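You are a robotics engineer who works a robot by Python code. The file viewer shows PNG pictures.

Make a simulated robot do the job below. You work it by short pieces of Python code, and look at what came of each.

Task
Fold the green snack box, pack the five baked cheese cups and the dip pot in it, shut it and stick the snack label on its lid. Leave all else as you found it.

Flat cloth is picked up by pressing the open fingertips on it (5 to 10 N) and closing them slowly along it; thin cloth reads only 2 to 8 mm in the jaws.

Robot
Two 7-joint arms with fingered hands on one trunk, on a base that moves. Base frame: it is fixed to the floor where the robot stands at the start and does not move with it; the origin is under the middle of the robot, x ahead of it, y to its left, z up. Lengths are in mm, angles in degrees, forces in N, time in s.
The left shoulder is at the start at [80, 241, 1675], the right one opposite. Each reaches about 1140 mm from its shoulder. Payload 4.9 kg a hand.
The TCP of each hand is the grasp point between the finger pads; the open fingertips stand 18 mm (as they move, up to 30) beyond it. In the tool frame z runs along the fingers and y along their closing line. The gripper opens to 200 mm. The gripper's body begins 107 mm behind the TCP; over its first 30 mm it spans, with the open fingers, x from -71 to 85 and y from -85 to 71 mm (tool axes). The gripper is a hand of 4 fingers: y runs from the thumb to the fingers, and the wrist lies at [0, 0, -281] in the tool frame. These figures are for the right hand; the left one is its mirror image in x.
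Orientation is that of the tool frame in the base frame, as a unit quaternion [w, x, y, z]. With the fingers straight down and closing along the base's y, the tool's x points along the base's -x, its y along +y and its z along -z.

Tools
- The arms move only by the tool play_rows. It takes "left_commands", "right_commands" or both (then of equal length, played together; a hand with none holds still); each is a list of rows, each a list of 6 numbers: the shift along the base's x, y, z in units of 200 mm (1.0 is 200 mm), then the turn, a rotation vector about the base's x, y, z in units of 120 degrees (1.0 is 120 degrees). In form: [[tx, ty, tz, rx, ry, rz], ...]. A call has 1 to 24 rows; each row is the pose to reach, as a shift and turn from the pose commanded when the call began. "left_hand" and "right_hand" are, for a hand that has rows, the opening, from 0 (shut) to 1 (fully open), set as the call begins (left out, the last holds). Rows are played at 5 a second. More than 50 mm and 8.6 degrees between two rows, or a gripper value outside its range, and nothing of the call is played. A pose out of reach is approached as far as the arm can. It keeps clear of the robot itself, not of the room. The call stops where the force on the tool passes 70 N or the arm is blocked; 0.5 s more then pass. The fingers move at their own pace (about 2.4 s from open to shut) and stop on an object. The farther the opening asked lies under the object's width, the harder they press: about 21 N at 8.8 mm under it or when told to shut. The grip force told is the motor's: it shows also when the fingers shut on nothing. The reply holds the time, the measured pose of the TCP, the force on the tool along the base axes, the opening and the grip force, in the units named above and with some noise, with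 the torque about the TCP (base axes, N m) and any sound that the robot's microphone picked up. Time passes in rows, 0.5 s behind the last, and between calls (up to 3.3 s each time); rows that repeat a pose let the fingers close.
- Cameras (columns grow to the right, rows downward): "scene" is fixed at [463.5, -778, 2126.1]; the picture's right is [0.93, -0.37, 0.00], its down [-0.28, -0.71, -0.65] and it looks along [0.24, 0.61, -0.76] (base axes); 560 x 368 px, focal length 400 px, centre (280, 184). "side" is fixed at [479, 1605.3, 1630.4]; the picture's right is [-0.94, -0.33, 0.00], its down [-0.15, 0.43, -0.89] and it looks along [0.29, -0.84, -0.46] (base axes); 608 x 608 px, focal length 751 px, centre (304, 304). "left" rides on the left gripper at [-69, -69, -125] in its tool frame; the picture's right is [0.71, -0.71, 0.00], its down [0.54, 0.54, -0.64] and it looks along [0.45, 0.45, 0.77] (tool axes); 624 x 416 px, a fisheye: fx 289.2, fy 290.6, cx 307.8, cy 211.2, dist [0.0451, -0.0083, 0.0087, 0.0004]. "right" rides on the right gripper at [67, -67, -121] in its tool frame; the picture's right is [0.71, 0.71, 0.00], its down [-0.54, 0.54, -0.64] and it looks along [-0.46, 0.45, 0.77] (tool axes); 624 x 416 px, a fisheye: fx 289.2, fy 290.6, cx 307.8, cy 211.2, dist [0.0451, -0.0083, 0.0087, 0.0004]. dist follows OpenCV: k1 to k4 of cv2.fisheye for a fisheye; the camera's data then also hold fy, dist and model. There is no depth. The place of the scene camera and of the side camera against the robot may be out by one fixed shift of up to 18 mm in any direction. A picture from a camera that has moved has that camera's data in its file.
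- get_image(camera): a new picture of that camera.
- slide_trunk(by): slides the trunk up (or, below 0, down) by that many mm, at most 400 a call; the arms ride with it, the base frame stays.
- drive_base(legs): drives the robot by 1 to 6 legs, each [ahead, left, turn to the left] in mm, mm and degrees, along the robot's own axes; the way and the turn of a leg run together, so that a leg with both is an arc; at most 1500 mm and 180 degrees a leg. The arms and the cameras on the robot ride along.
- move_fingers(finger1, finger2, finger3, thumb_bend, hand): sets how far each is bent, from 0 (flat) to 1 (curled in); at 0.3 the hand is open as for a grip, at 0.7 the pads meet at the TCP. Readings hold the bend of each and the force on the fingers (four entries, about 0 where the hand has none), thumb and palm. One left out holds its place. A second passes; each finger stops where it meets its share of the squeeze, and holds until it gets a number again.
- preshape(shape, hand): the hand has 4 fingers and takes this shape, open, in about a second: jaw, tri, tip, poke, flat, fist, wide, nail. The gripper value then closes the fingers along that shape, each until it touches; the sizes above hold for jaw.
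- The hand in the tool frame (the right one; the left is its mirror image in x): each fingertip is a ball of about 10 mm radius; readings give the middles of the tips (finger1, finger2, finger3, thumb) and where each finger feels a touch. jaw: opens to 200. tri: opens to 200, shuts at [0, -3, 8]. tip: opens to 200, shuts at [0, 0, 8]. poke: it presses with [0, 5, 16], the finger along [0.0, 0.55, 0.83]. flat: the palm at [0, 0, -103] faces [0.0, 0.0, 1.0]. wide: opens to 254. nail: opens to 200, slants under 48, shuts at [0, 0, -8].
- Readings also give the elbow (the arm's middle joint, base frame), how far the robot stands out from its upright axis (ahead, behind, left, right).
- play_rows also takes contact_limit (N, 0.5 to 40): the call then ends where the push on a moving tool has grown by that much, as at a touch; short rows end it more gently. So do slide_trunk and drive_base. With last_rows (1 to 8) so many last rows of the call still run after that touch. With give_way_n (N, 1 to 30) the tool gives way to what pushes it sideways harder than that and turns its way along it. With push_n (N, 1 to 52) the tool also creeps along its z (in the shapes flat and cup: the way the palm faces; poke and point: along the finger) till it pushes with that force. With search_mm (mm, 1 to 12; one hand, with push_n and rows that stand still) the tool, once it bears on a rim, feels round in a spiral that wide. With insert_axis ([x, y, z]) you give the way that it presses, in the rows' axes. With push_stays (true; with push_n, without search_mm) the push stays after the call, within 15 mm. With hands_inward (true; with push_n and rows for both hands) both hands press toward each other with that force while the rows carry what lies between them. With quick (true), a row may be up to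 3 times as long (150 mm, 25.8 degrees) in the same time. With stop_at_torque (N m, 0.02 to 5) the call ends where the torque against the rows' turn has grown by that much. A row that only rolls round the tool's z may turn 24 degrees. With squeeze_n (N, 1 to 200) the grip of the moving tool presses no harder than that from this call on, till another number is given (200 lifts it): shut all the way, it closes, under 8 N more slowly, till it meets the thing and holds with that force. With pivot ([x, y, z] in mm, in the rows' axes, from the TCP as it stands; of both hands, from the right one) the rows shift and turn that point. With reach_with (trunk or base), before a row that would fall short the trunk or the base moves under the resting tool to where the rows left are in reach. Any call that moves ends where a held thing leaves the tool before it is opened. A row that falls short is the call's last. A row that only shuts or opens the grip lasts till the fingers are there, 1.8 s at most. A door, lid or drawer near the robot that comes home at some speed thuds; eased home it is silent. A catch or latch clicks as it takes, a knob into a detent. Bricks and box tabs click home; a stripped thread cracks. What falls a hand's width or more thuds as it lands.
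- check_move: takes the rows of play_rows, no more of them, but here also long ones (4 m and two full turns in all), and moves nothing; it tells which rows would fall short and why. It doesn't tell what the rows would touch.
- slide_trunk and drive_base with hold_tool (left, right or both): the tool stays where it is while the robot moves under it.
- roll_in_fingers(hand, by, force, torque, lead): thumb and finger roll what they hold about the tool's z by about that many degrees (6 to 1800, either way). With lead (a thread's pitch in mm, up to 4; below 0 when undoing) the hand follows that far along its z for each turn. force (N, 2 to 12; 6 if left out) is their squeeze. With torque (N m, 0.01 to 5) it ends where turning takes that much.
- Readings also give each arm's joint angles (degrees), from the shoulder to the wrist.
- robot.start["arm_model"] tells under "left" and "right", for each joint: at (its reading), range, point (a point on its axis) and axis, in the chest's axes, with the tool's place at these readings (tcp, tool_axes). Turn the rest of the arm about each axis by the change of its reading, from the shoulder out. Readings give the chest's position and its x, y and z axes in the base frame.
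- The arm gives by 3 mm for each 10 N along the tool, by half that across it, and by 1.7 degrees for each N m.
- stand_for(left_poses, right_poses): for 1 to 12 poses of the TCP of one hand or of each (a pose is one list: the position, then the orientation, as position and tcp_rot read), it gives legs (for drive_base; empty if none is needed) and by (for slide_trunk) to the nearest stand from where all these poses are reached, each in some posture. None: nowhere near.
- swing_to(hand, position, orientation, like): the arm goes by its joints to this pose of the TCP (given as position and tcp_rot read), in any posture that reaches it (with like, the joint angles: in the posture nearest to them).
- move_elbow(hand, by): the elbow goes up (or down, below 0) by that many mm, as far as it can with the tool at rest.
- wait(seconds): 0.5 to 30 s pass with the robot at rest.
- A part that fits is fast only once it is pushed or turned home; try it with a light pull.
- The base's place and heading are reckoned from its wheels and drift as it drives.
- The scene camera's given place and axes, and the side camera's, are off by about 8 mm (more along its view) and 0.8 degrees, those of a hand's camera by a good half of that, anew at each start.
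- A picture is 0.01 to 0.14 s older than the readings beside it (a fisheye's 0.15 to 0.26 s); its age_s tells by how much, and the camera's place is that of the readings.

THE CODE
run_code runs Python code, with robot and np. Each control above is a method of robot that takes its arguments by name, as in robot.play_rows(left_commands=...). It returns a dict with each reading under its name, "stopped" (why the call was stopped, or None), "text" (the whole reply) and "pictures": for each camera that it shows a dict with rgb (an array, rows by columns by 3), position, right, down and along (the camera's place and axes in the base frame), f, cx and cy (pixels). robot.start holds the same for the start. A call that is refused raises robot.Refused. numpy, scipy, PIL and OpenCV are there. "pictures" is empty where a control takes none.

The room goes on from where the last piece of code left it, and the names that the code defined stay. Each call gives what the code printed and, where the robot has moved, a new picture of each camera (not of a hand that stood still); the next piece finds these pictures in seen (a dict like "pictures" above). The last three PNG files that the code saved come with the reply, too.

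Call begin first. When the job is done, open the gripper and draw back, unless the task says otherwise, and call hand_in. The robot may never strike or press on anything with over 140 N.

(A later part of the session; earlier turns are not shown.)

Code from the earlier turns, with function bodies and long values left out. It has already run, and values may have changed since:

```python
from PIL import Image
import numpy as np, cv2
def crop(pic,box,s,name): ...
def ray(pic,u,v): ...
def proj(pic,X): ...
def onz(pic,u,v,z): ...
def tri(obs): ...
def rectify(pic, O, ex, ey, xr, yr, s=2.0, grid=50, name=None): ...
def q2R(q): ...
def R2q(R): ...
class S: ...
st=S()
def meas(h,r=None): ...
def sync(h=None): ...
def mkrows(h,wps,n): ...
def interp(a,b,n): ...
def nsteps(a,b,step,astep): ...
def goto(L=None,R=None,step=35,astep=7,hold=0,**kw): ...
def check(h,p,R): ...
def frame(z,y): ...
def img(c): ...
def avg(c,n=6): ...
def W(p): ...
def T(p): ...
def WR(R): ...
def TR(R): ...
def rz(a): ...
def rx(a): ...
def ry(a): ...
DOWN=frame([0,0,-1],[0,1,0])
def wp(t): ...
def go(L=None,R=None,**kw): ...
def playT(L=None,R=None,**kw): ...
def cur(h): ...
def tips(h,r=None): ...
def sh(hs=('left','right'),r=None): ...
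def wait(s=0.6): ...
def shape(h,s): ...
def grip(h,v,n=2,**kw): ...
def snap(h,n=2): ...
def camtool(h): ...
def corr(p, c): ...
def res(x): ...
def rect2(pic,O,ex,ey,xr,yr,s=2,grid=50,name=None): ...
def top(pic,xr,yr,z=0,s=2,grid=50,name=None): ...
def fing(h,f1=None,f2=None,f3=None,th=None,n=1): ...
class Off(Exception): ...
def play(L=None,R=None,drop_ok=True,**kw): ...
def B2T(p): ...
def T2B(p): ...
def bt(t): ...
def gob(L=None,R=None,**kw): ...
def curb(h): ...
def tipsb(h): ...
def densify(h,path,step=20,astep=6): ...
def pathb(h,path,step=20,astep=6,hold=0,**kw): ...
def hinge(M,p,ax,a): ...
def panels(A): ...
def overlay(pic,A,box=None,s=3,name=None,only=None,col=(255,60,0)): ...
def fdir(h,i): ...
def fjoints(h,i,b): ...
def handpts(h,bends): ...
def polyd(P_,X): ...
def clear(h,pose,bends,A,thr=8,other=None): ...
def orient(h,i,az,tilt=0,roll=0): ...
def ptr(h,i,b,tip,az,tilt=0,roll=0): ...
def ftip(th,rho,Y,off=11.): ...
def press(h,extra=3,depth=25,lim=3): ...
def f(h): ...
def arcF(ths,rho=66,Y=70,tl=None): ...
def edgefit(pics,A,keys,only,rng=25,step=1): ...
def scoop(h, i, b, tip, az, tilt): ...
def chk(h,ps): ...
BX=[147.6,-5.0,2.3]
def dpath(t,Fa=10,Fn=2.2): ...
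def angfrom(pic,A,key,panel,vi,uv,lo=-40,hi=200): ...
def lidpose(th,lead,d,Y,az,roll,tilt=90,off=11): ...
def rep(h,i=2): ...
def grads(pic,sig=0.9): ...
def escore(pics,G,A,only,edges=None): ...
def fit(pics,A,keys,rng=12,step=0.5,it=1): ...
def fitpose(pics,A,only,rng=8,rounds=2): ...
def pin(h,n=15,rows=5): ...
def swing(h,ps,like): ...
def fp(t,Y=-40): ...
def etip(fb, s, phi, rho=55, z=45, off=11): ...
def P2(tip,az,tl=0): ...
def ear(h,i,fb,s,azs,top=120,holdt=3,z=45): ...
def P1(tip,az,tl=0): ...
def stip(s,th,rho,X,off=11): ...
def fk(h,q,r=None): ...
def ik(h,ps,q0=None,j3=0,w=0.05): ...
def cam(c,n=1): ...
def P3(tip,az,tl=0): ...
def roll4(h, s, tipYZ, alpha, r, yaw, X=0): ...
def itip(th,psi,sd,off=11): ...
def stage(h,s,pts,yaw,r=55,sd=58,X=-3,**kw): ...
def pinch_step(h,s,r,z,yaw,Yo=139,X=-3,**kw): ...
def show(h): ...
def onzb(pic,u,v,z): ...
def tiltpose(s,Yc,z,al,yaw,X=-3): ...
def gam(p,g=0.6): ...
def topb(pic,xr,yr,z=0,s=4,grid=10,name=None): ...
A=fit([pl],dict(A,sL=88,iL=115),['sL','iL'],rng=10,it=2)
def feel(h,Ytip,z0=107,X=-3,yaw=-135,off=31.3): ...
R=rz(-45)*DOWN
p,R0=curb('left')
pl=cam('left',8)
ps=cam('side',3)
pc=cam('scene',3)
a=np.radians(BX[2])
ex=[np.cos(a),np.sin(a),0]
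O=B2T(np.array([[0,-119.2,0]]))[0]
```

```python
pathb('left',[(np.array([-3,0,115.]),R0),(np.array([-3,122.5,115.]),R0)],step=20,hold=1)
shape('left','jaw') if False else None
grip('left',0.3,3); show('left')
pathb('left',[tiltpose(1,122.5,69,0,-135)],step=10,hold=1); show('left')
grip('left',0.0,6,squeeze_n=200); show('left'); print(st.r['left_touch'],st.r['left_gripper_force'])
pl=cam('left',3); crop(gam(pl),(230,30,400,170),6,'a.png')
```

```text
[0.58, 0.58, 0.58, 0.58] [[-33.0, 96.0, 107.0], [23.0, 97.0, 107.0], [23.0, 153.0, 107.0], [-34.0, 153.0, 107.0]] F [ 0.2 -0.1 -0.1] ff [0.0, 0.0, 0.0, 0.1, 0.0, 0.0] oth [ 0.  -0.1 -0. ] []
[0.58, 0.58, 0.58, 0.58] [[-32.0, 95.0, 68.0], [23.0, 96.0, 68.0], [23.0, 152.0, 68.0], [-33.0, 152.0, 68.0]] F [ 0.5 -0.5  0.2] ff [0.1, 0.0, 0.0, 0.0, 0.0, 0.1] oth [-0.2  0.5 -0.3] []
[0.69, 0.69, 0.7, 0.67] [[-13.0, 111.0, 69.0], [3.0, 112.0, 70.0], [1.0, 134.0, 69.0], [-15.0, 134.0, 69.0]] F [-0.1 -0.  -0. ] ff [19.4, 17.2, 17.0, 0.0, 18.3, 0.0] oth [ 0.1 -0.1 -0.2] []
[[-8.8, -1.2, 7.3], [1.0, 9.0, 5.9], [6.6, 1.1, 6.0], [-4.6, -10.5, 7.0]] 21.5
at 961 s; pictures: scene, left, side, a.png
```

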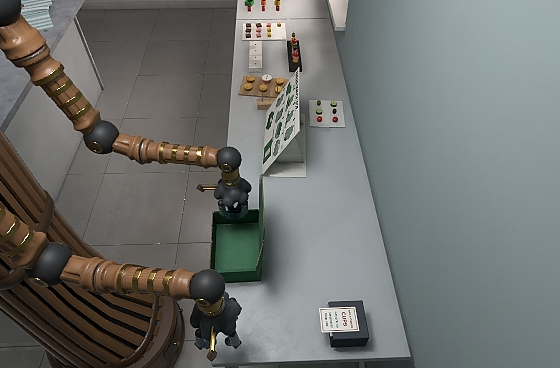

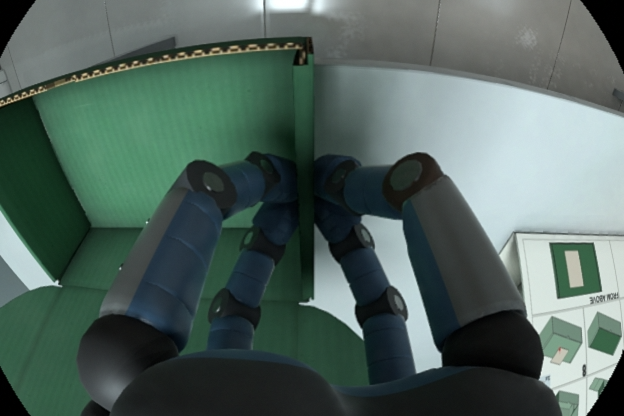

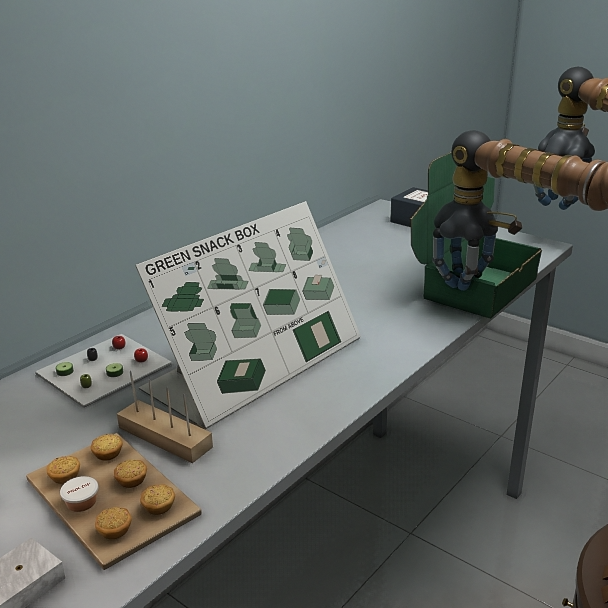

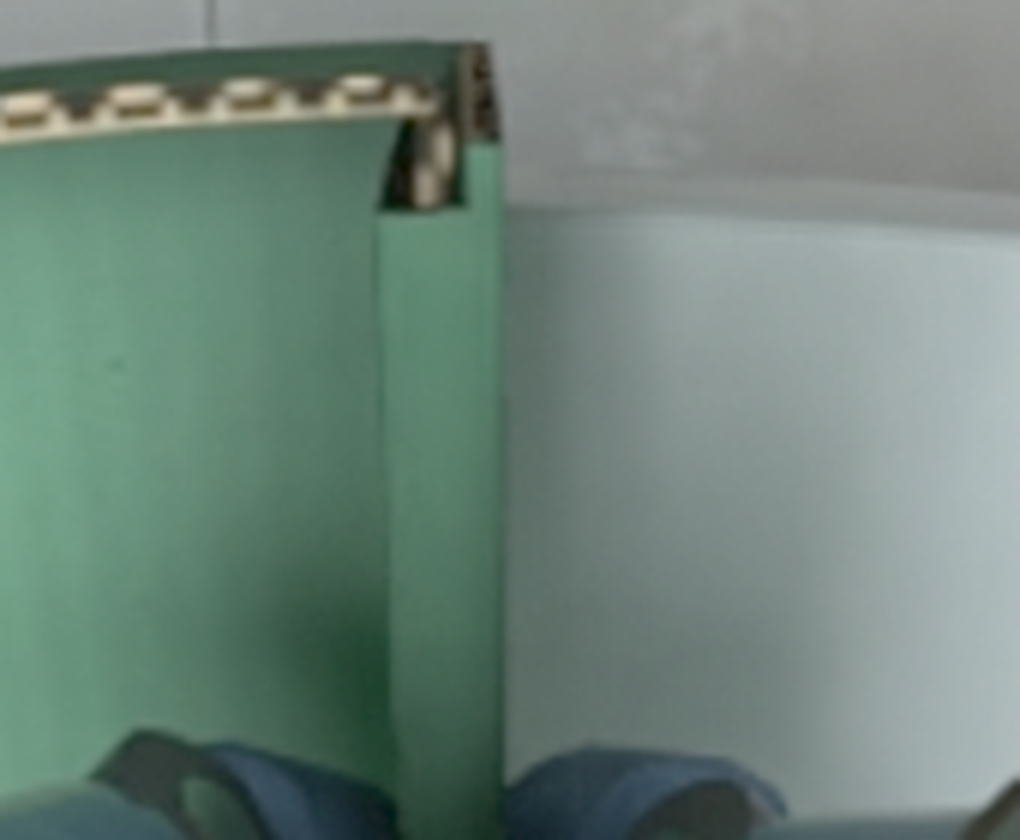

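```python
def heard(r): 
    l=[l for l in r['text'].split('\n') if 'heard' in l]
    if l: print('HEARD',l)
grip('left',0.12,4); show('left')
grip('left',0.3,4); show('left')
def footlook():
    pathb('left',[(np.array([-3,curb('left')[0][1],115.]),R0),(np.array([-3,0,115.]),R0),(np.array([-3,0,40.]),R0)],step=20,hold=2)
    pl=cam('left',8)
    a=np.radians(BX[2]); ex=[np.cos(a),np.sin(a),0]
    i1=rect2(gam(pl,0.5),B2T(np.array([[0,119.2,0]]))[0],ex,[0,0,1],(-75,-20),(-10,15),14,10,'b.png')
    i2=rect2(gam(pl,0.5),B2T(np.array([[0,-119.2,0]]))[0],ex,[0,0,1],(-75,-20),(-10,15),14,10,'c.png')
    return pl
pl=footlook()
```

```text
[0.66, 0.66, 0.66, 0.65] [[-19.0, 108.0, 69.0], [9.0, 109.0, 69.0], [9.0, 138.0, 69.0], [-20.0, 139.0, 68.0]] F [ 0.  -0.  -0.2] ff [0.1, 0.0, 0.0, 0.1, 0.0, 0.0] oth [-0.3  0.1  0. ] []
[0.58, 0.58, 0.58, 0.58] [[-32.0, 96.0, 69.0], [23.0, 96.0, 67.0], [23.0, 152.0, 68.0], [-33.0, 152.0, 68.0]] F [ 0.1 -0.2 -0.1] ff [0.0, 0.0, 0.1, 0.1, 0.0, 0.0] oth [-0.2  0.1  0.1] []
at 968 s; pictures: scene, left, side, b.png, c.png
```

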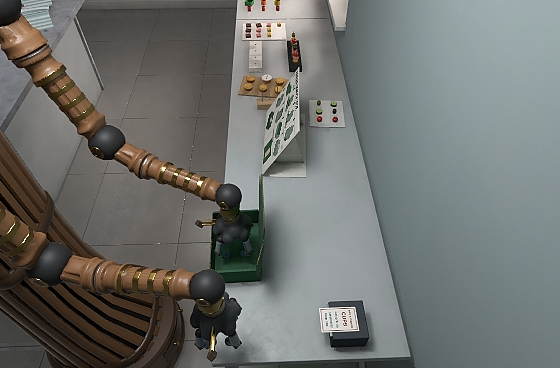

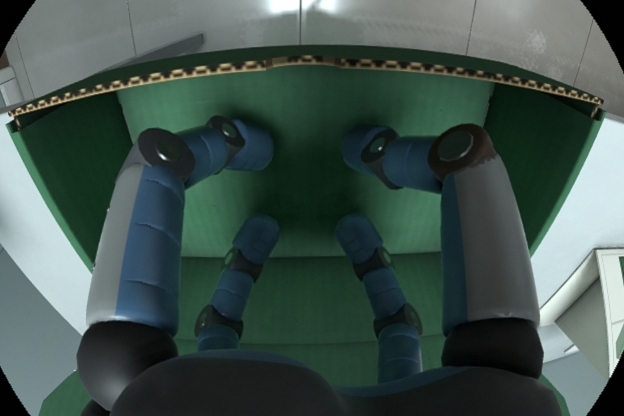

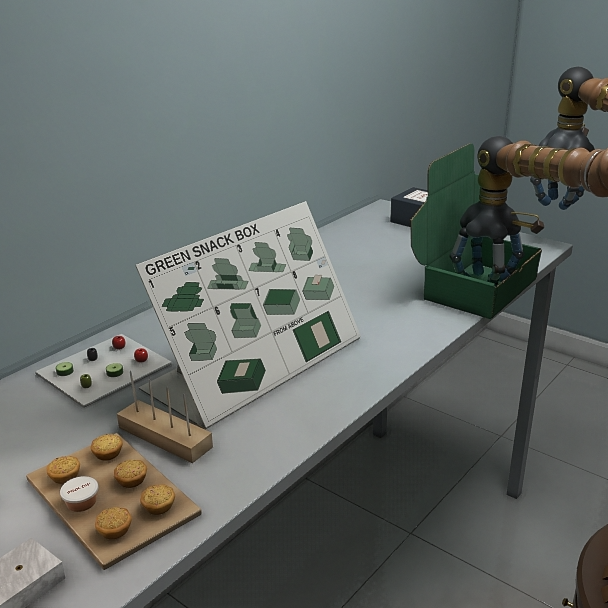

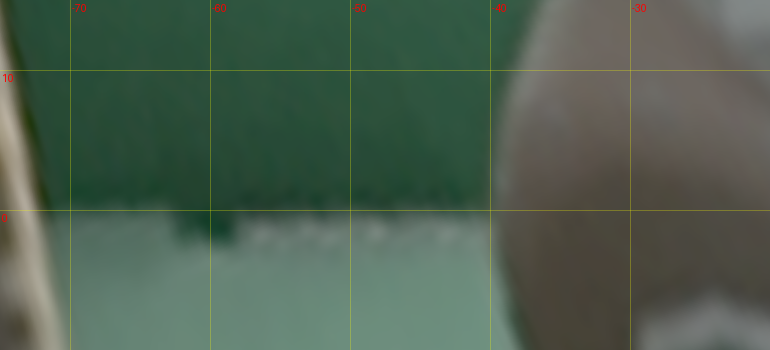

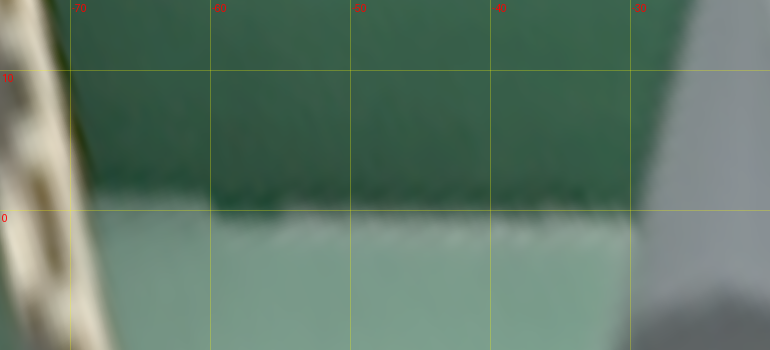

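```python
pathb('left',[(np.array([-3,0,115.]),R0),(np.array([-3,122.5,115.]),R0)],step=20,hold=1)
pathb('left',[tiltpose(1,122.5,20,0,-135)],step=12,hold=1); show('left')
grip('left',0.0,7,squeeze_n=200); show('left'); print(st.r['left_touch'],st.r['left_gripper_force'])
wait(1); heard(st.r)
grip('left',0.12,4); show('left')
grip('left',0.3,4); show('left')
pl=footlook()
```

```text
[0.58, 0.58, 0.58, 0.58] [[-32.0, 96.0, 18.0], [23.0, 96.0, 17.0], [22.0, 152.0, 18.0], [-34.0, 152.0, 18.0]] F [-0.8 -0.3 -0.1] ff [0.0, 0.1, 0.0, 0.1, 0.0, 0.0] oth [-0.1  0.1  0. ] []
[0.7, 0.7, 0.7, 0.66] [[-14.0, 112.0, 20.0], [2.0, 113.0, 21.0], [1.0, 134.0, 21.0], [-16.0, 134.0, 21.0]] F [-0.1 -0.  -0. ] ff [20.2, 20.6, 19.6, 0.0, 16.6, 0.1] oth [ 0. -0. -0.] []
[[-8.7, 0.2, 6.3], [0.2, 8.2, 5.8], [8.1, 0.9, 4.4], [-2.8, -9.6, 5.5]] 20.3
[0.68, 0.68, 0.69, 0.65] [[-16.0, 110.0, 20.0], [5.0, 111.0, 19.0], [3.0, 137.0, 20.0], [-18.0, 137.0, 20.0]] F [ 0.  -0.1 -0.4] ff [0.8, 0.7, 0.7, 0.1, 0.6, 0.0] oth [ 0.  0. -0.] []
[0.58, 0.58, 0.58, 0.58] [[-34.0, 96.0, 19.0], [23.0, 95.0, 18.0], [22.0, 151.0, 19.0], [-34.0, 153.0, 19.0]] F [-0.  -0.1 -0. ] ff [0.1, 0.0, 0.0, 0.0, 0.0, 0.0] oth [-0.1  0.1  0.1] []
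at 984 s; pictures: scene, side, b.png, c.png
```

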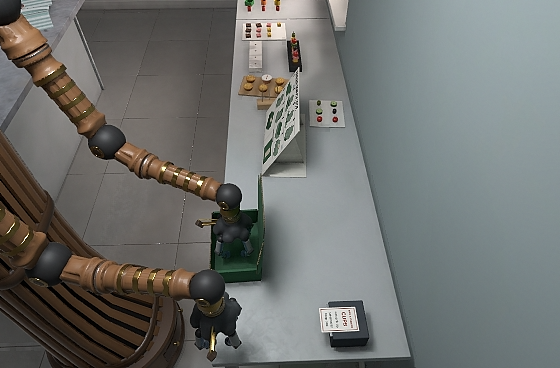

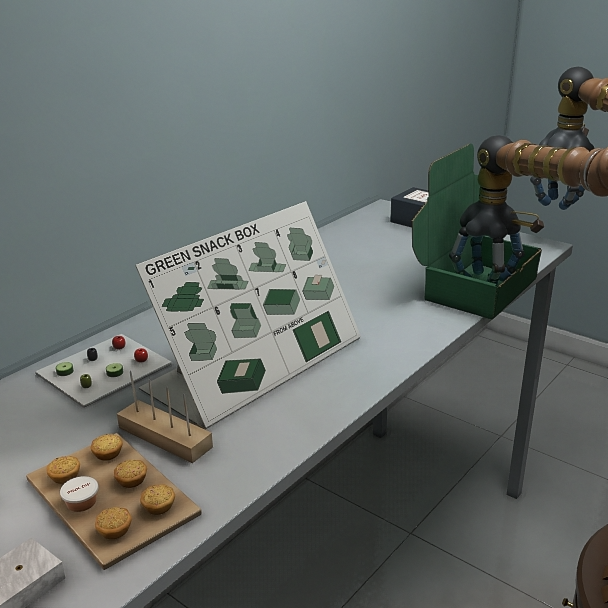

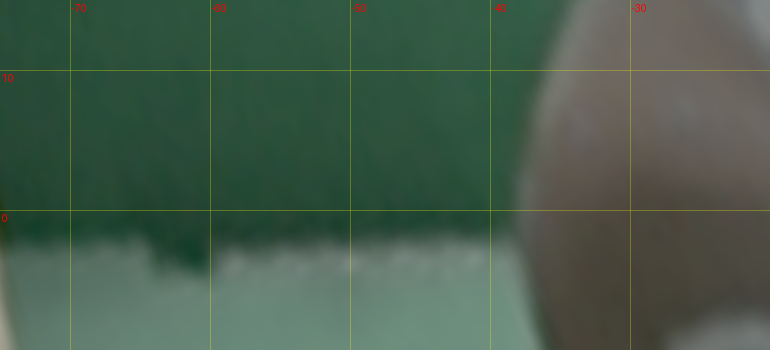

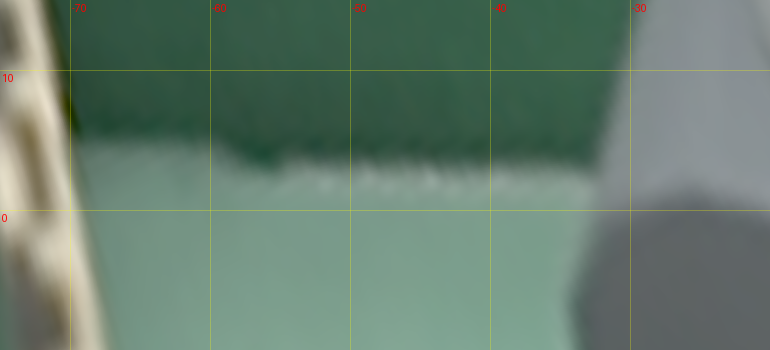

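```python
ps=cam('side',3); pc=cam('scene',3); fitpose([pl,ps,pc],A,['base','F','sR','iR','sL','iL'],6,2)
def foottest(s,yaw,name):
    h='left'; R=rz(yaw)*DOWN
    pathb(h,[(np.array([-3,curb(h)[0][1],115.]),curb(h)[1]),(np.array([-3,s*122.5,115.]),R)],step=20,hold=1)
    pathb(h,[(np.array([-3,s*122.5,28.]),R)],step=12,hold=2)
    ims=[]
    for v,sq in [(0.3,200),(0,3),(0,8),(0,200),(0.3,200)]:
        grip(h,v,7,squeeze_n=sq); wait(1); heard(st.r)
        print(sq,st.r['left_finger forces'],np.round(tipsb(h)[:,1],1),st.r['left_grip_width'])
        p_=cam(h,5); im=topb(gam(p_,.5),(-90,-35),(s*122-16,s*122+16),1.5,10,10,'tmp.png'); ims.append(Image.open('tmp.png').copy())
    w,hh=ims[0].size; o=Image.new('RGB',(w*2,hh*3))
    for i,im in enumerate(ims): o.paste(im,((i//3)*w,(i%3)*hh))
    o.save(name); return ims
imsL=foottest(1,-124,'a.png')
```

```text
BX [ 59.6 -55.4   2.4]
200 [0.0, 0.0, 0.0, 0.0, 0.0, 0.0] [ 90.3  99.9 155.  145.5] 61.8
3 [2.9, 1.8, 2.5, 0.0, 2.0, 0.1] [110.1 109.5 135.7 135.7] 22.9
8 [7.3, 4.6, 6.4, 0.1, 5.5, 0.0] [112.2 111.2 134.6 135. ] 22.8
200 [17.8, 9.7, 15.8, 0.1, 11.0, 0.0] [111.9 112.2 134.4 133.5] 22.7
200 [0.0, 0.1, 0.1, 0.1, 0.1, 0.1] [ 88.9 100.9 155.1 146. ] 60.4
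at 1004 s; pictures: scene, left, side, tmp.png, a.png
```

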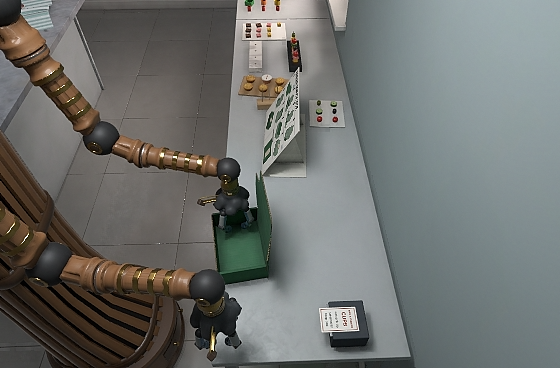

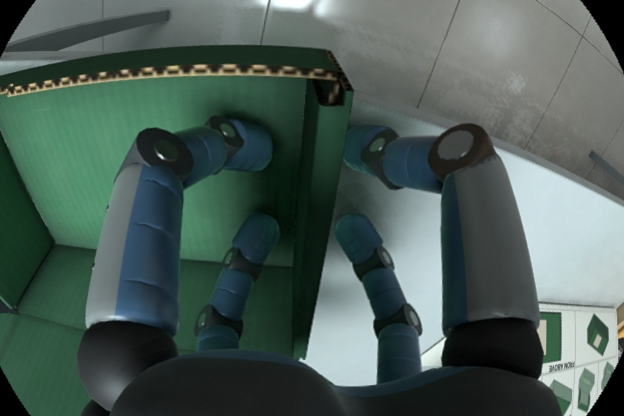

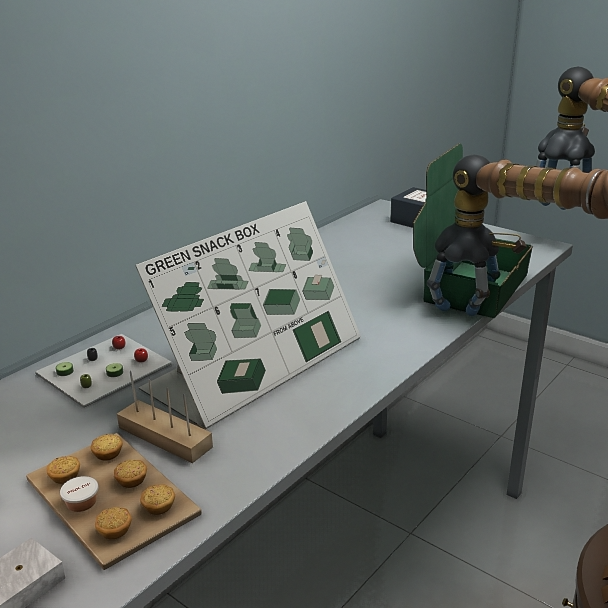

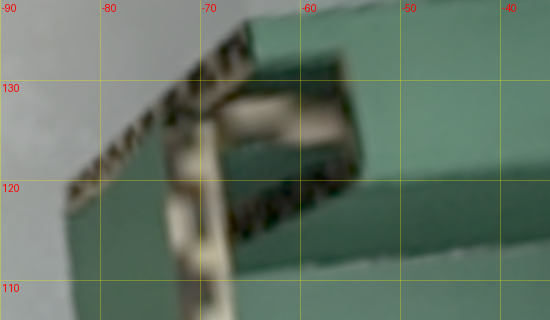

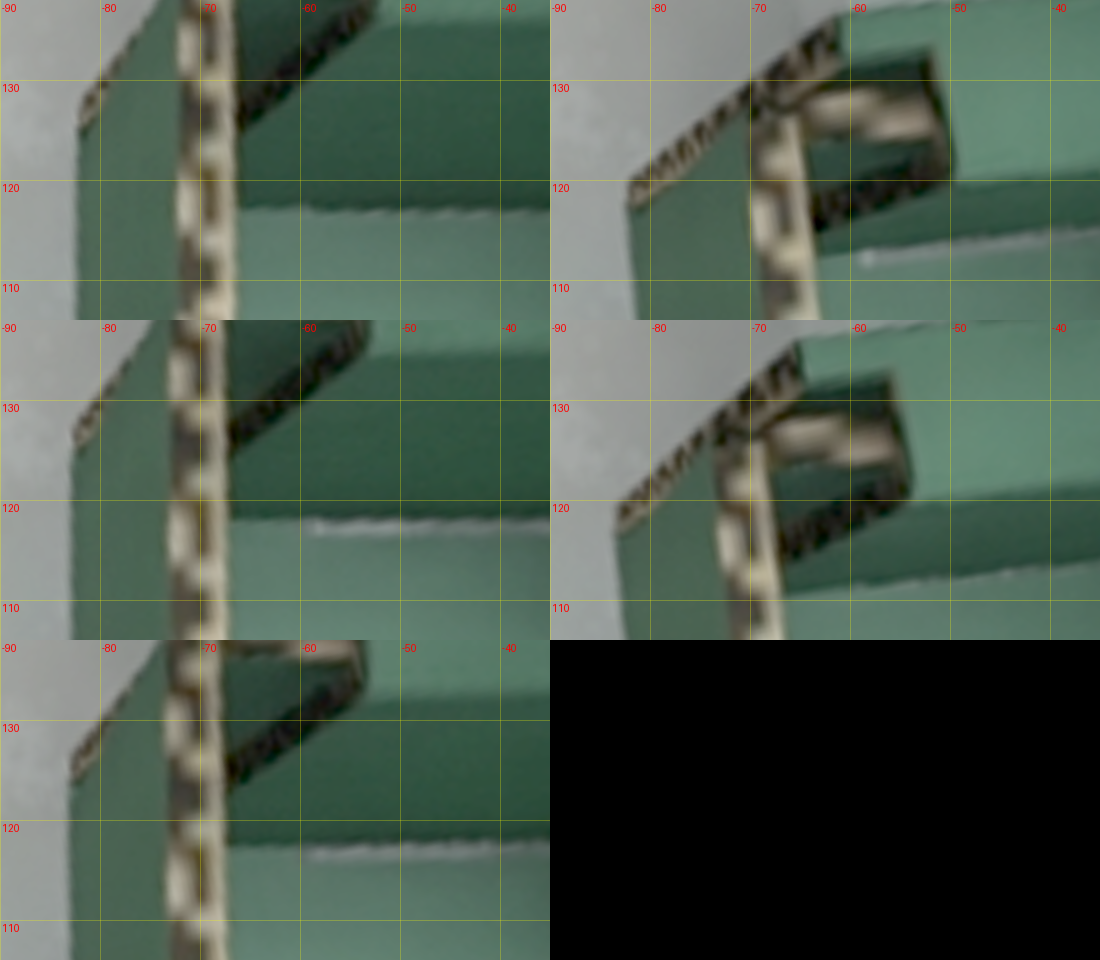

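```python
pl=cam('left',3); ps=cam('side',3); pc=cam('scene',3)
pT=cur('left'); print(pT[0])
BX[:]=[75,-54,9.5]
fitpose([pl,ps,pc],A,['base','F','sR','iR','sL','iL'],8,3)
overlay(pl,A,None,2,'a.png'); overlay(ps,A,(380,120,600,340),4,'c.png'); print(curb('left')[0],np.round(tipsb('left')))
```

```text
[51.5 66.9 28. ]
BX [ 71.2 -52.1   8.8]
[ -1.4 120.6  28. ] [[-30.  90.  19.]
 [ 26.  96.  18.]
 [ 21. 151.  19.]
 [-34. 148.  19.]]
at 1004 s; pictures: a.png, c.png
```

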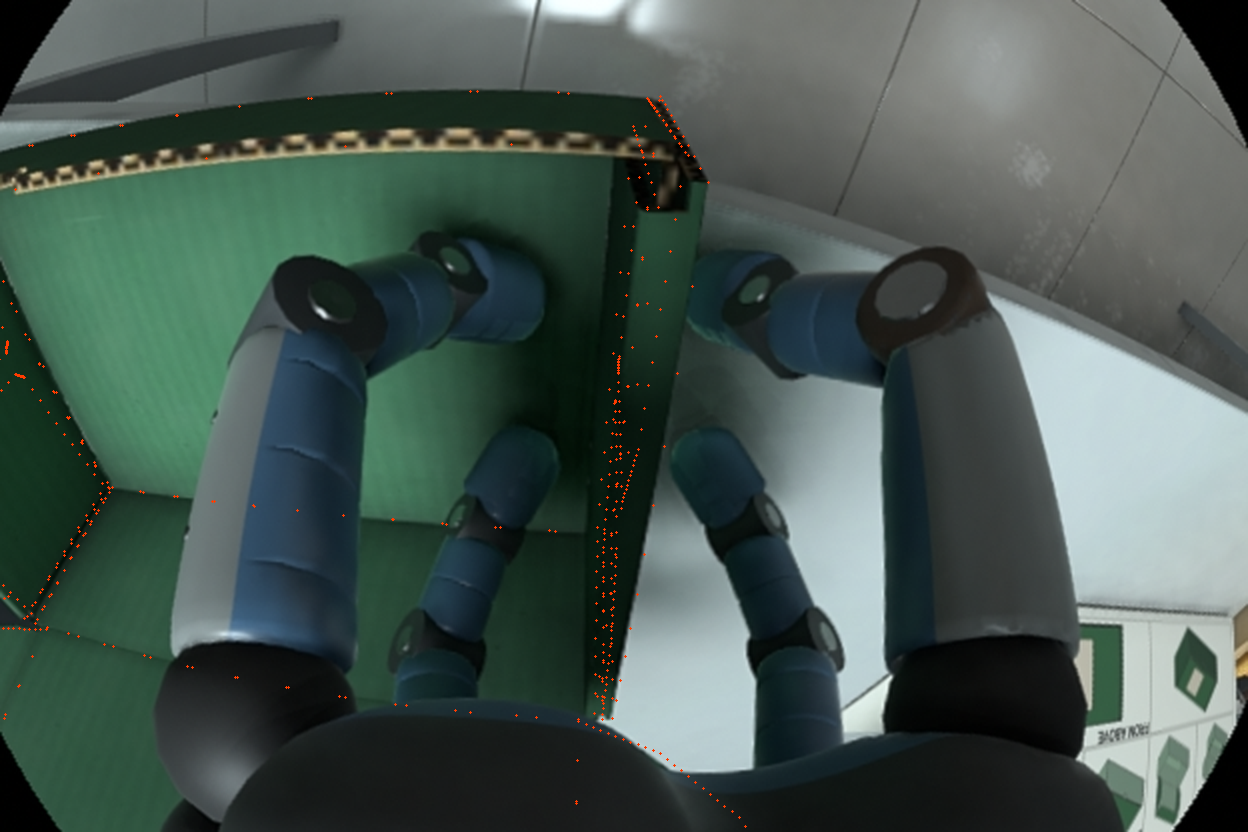

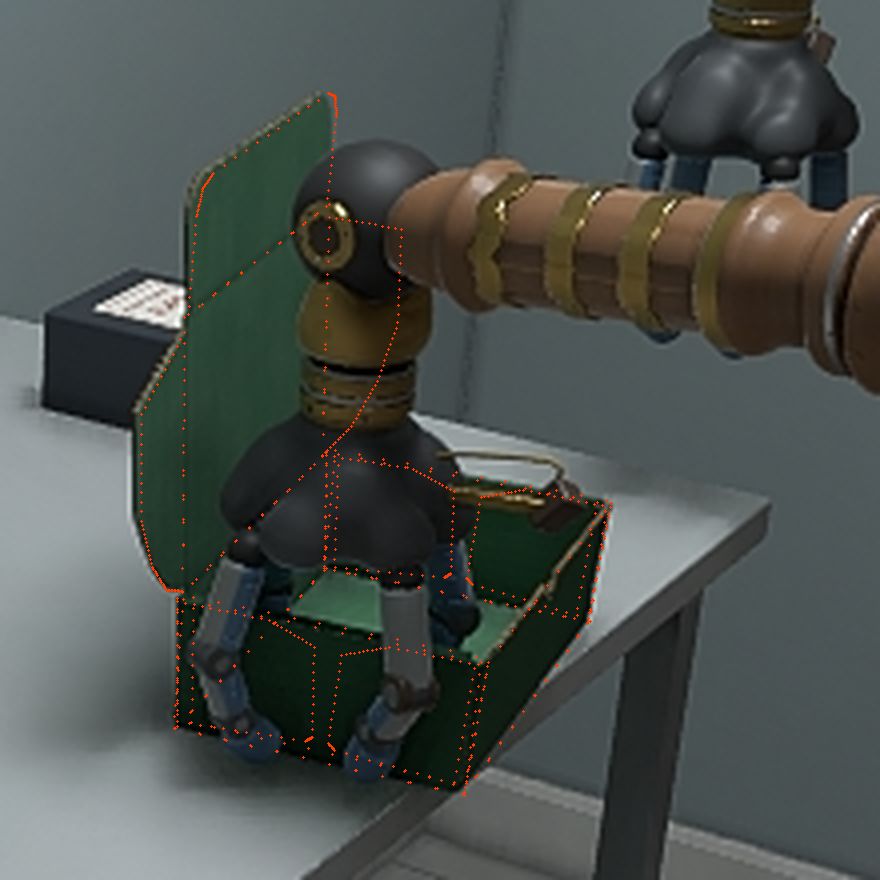

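```python
R0=rz(-135)*DOWN
pathb('left',[(np.array([-3,122.5,45.]),R0)],step=8,hold=1)
grip('left',0,6,squeeze_n=15); show('left')
b0=list(BX); b1=[112,-55,0]
P_=[]
for t in np.linspace(0,1,9)[1:]:
    BX[:]=list(np.array(b0)*(1-t)+np.array(b1)*t); P_.append(bt((np.array([-3,122.5,45.3]),R0)))
playT(L=P_+[P_[-1]]*2,drop_ok=False); show('left')
grip('left',0.3,5,squeeze_n=200)
pathb('left',[(np.array([-10,122.5,120.]),R0)],step=15,hold=1)
pl=cam('left',3); ps=cam('side',3); pc=cam('scene',3)
fitpose([pl,ps,pc],A,['base','F','sR','iR','sL','iL'],8,3)
overlay(pl,A,None,2,'a.png'); overlay(ps,A,(360,120,580,340),4,'c.png')
```

```text
[0.69, 0.69, 0.7, 0.66] [[-11.0, 112.0, 36.0], [7.0, 112.0, 38.0], [3.0, 135.0, 37.0], [-13.0, 135.0, 36.0]] F [-0.1 -0.1  0.1] ff [14.7, 10.7, 12.1, 0.0, 12.4, 0.0] oth [ 0.1 -0.1  0. ] []
[0.69, 0.69, 0.7, 0.66] [[-15.0, 111.0, 36.0], [4.0, 111.0, 38.0], [2.0, 134.0, 38.0], [-16.0, 135.0, 36.0]] F [-0.  0.  0.] ff [17.4, 13.3, 15.0, 0.0, 15.7, 0.0] oth [ 0.2  0.  -0.2] []
BX [109.8 -54.2  -0.8]
at 1014 s; pictures: scene, left, side, a.png, c.png
```

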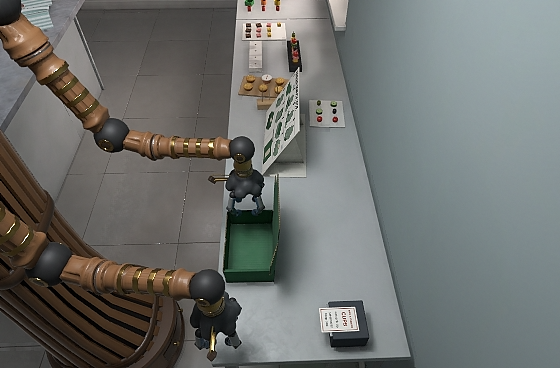

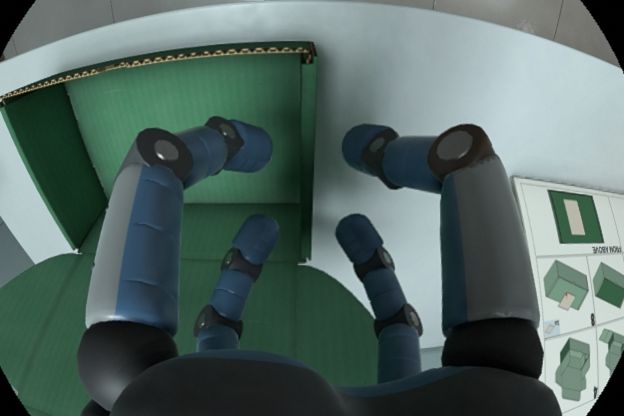

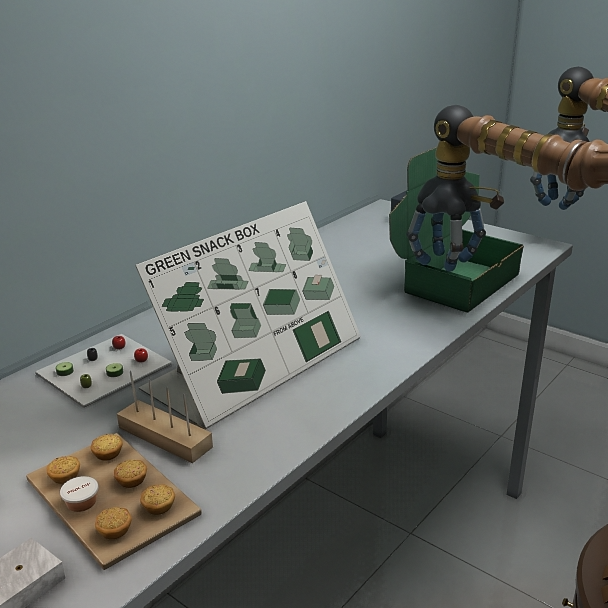

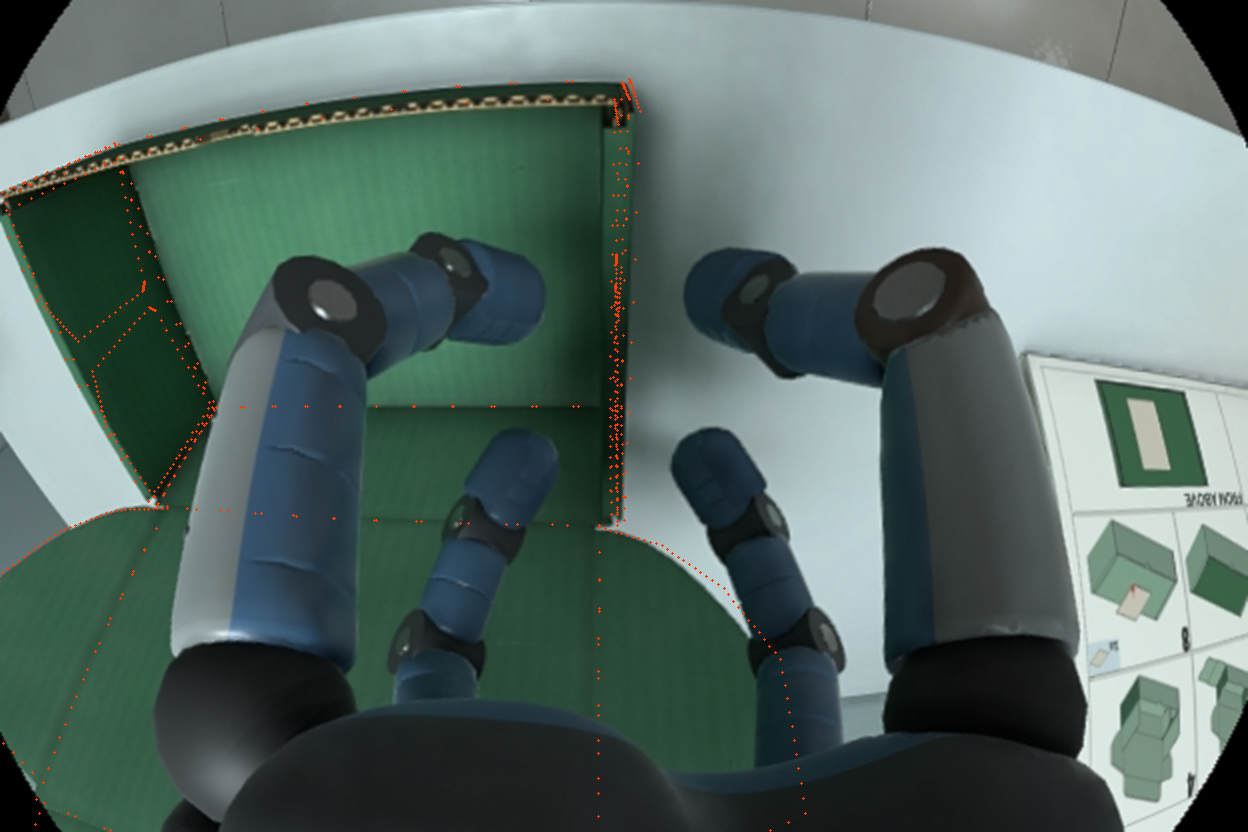

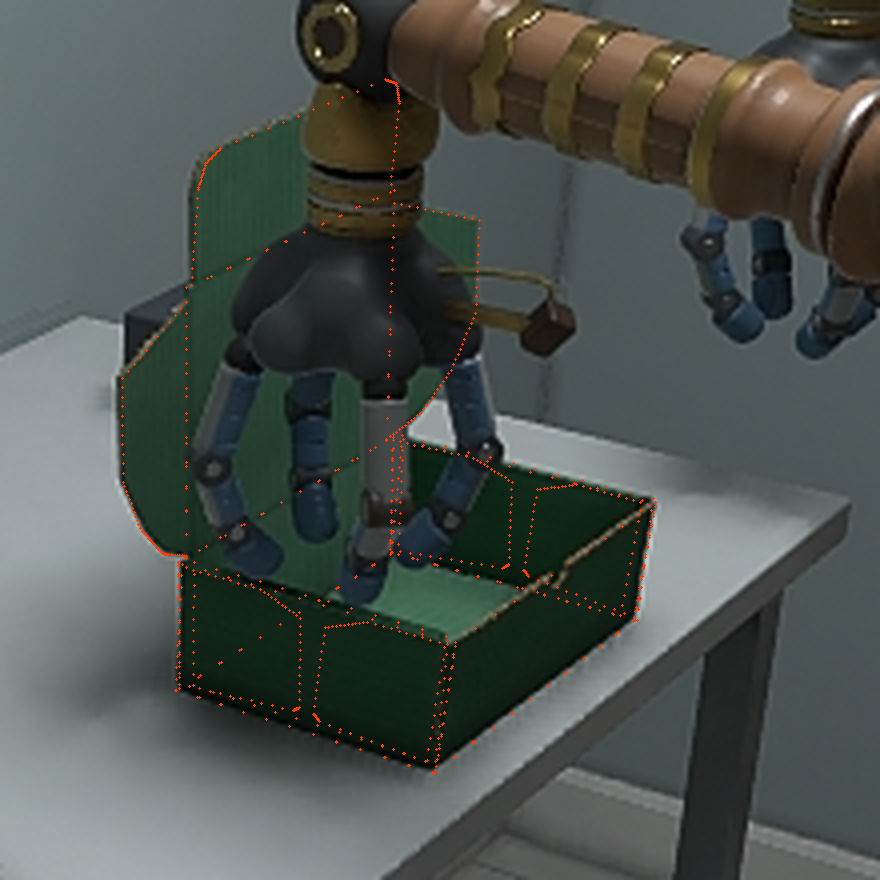

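```python
BX[1]=-55
Rh=ry(-62)*R0
for Y in (123,-123):
    ps_=(np.array([18,Y,128.]),Rh)
    print(clear('left',ps_,[.62]*4,A,15), ik('left',ps_,q0=st.r['left_joint angles']))
print(st.r['left_joint angles'])
camoff=(rz(0)*Rh).apply([-69,-69,-125]); print(camoff)
```

```text
(array([-13.2,  -5.7,  -4.1,  86.4, -37.2, -24.1,  -3.1]), 0.00800853973936506, array([-501.9,  187.5,  367.1]))
 (array([-38.3,  11.5,  -8.2,  66.7, -60.5, -44.6,  33.2]), 0.007856840432067901, array([-399.9,  106.1,  386. ]))
[-19.4, 20.4, 10.6, 74.4, -3.8, -94.5, -36.0]
[-156.2   -0.   -27.5]
at 1014 s; pictures: none, as the robot has not moved
```

```python
grip('left',0.2,2)
def closeview(Y,name,s):
    pathb('left',[(np.array([18,Y,130.]),Rh)],step=20,astep=7,hold=3); wait(0.5)
    p_=cam('left',8)
    a=np.radians(BX[2]); ey=[-np.sin(a),np.cos(a),0]
    rect2(gam(p_,.55),B2T(np.array([[-79,0,0]]))[0],np.array(ey)*s,[0,0,1],(108,136),(68,92),30,2,name); return p_
pL=closeview(122,'a.png',1)
pR=closeview(-122,'b.png',-1)
```

```text
at 1022 s; pictures: scene, left, side, a.png, b.png
```

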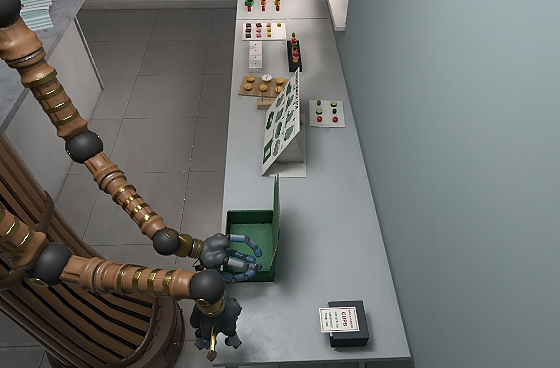

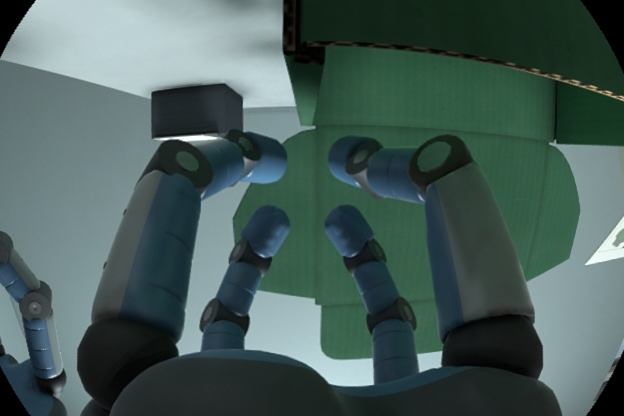

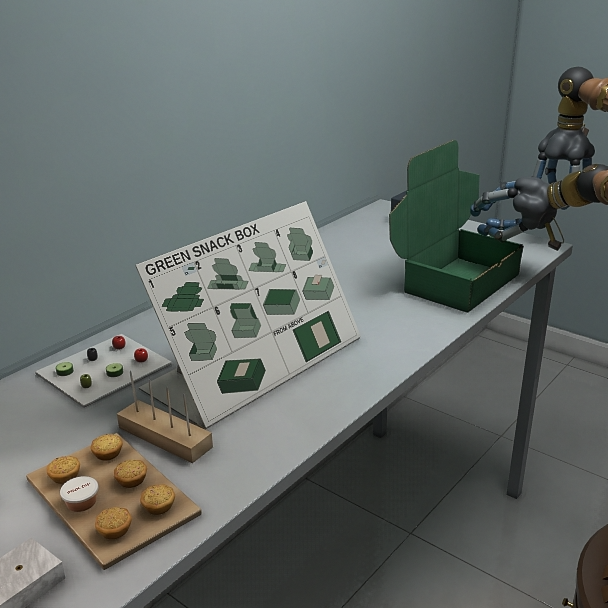

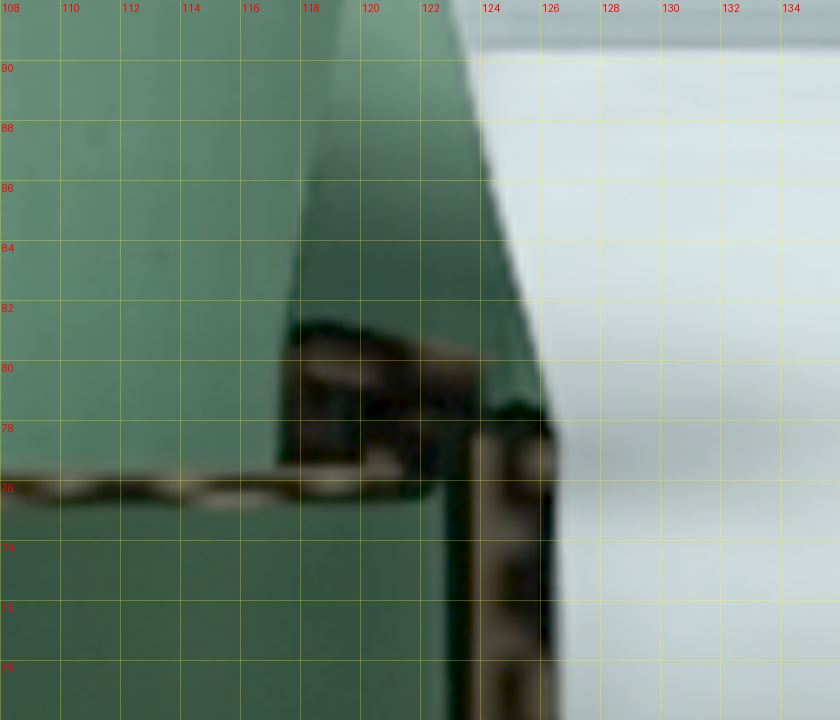

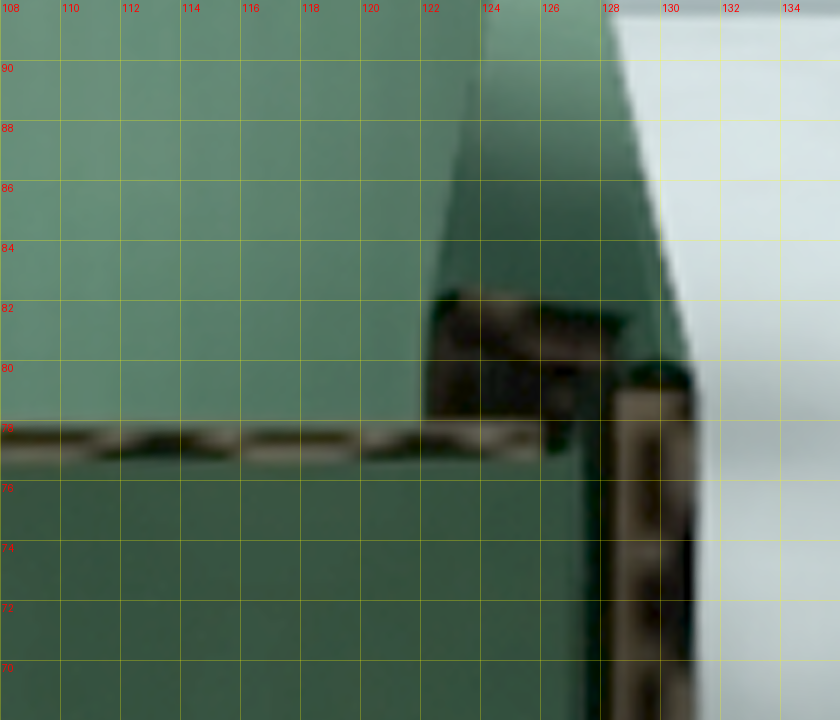

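```python
BX[1]=-56.5
pathb('left',[(np.array([5,-60,130.]),ry(-30)*R0),(np.array([-3,60,120.]),R0),(np.array([-3,151.5,112.]),R0)],step=20,astep=7,hold=1)
fing('left',.56,.56,.56,.56)
pathb('left',[(np.array([-3,151.5,107.]),R0)],step=5,hold=1)
pathb('left',[(np.array([-3,151.5,95.]),R0)],step=1.5,contact_limit=2); show('left'); print(st.r['left_touch'],st.r['left_fingertips'])
p0=cam('left',5)
p,R=curb('left')
pathb('left',[(p-[0,0,4],R)],step=1.5,hold=2); show('left'); print(st.r['left_touch'],st.r['left_fingertips'])
```

```text
>> stopped in row 5 (left hand): the force on the tool changed by as much as was asked
[0.56, 0.56, 0.56, 0.56] [[-36.0, 120.0, 94.0], [28.0, 120.0, 94.0], [27.0, 184.0, 94.0], [-35.0, 184.0, 93.0]] F [-0.4 -0.5  1.6] ff [0.1, 0.8, 0.1, 0.0, 0.1, 0.0] oth [ 0.7  1.1 -0.2] ["stopped in row 5 (left hand): the force on the tool changed by as much as was asked; the commanded pose now lies on the row's line, as far along as the tool got"]
[None, [-0.5, 42.8, 20.2], None, None] [[-44.8, 0.0, 8.1], [0.0, 45.4, 8.2], [44.1, -0.5, 7.7], [0.3, -44.4, 8.6]]
  >> heard: click, click
[0.56, 0.57, 0.56, 0.56] [[-35.0, 121.0, 93.0], [27.0, 121.0, 93.0], [27.0, 183.0, 92.0], [-35.0, 183.0, 92.0]] F [-0.9 -0.4  8.6] ff [4.4, 3.3, 0.1, 0.0, 0.0, 0.1] oth [0.1 0.2 0.2] ['heard: click, click']
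[[-43.2, -1.3, 18.9], [-0.4, 42.4, 18.9], None, None] [[-43.8, -0.1, 8.1], [0.6, 43.5, 7.7], [44.1, -0.5, 7.7], [0.3, -44.4, 8.6]]
at 1031 s; pictures: scene, left, side
```

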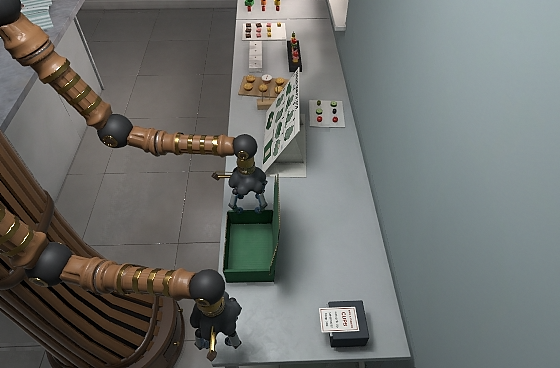

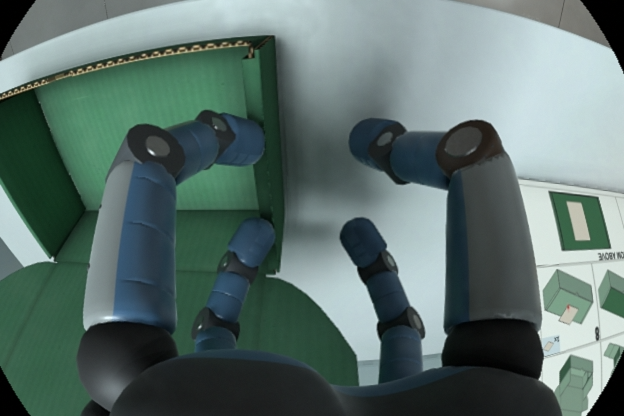

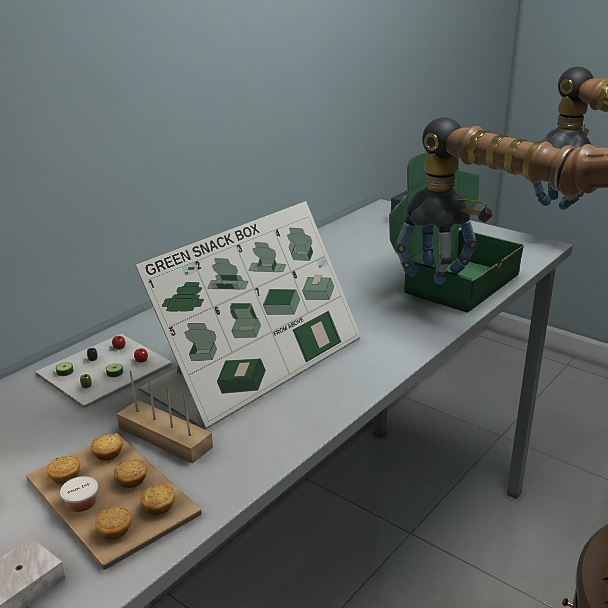

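```python
pathb('left',[(p-[0,0,11],R)],step=1.5,hold=2); show('left')
for _ in range(2): wait(12); heard(st.r)
show('left')
pathb('left',[(p+[0,0,10],R)],step=2,hold=1); show('left')
# right wall, with the outer pair of tips
Yc=-120.5-31.3
pathb('left',[(np.array([-3,120,118.]),R0),(np.array([-3,-120.5+31.3,118.]),R0),(np.array([-3,-120.5+31.3,107.]),R0)],step=20,hold=1)
pathb('left',[(np.array([-3,-120.5+31.3,95.]),R0)],step=1.5,contact_limit=2); show('left'); print(st.r['left_touch'],st.r['left_fingertips'],curb('left')[0])
```

```text
[0.56, 0.57, 0.56, 0.56] [[-34.0, 119.0, 91.0], [27.0, 118.0, 92.0], [29.0, 181.0, 91.0], [-33.0, 181.0, 90.0]] F [-0.6  1.1 19.2] ff [11.2, 8.0, 0.0, 0.0, 0.0, 0.0] oth [ 0.1  0.5 -0.2] []
[0.56, 0.57, 0.56, 0.56] [[-34.0, 119.0, 92.0], [27.0, 118.0, 91.0], [29.0, 181.0, 90.0], [-33.0, 181.0, 90.0]] F [-0.5  0.9 18.5] ff [10.8, 7.7, 0.1, 0.1, 0.1, 0.1] oth [-0.1 -0.  -0.1] []
  >> stopped in row 7 (left hand): the held thing left the tool; the commanded pose is now the measured one
[0.56, 0.56, 0.56, 0.56] [[-37.0, 120.0, 105.0], [27.0, 119.0, 105.0], [25.0, 183.0, 105.0], [-37.0, 183.0, 105.0]] F [ 0.4 -0.3  0.6] ff [0.0, 0.0, 0.0, 0.0, 0.0, 0.0] oth [0.2 0.3 0.4] []
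  >> stopped in row 7 (left hand): the force on the tool changed by as much as was asked
[0.56, 0.56, 0.56, 0.56] [[-34.0, -120.0, 94.0], [29.0, -120.0, 93.0], [28.0, -57.0, 94.0], [-34.0, -57.0, 93.0]] F [-0.5  0.8  1.4] ff [0.5, 1.1, 0.0, 0.0, 0.0, 0.1] oth [ 0.7 -0.6  0.2] ["stopped in row 7 (left hand): the force on the tool changed by as much as was asked; the commanded pose now lies on the row's line, as far along as the tool got"]
[[-44.3, -3.5, 20.3], [1.9, 42.3, 20.0], None, None] [[-44.7, -0.2, 8.3], [-0.1, 44.3, 9.4], [44.1, -0.5, 7.7], [0.3, -44.4, 8.6]] [ -2.6 -88.6 101.8]
at 1065 s; pictures: scene, left, side
```

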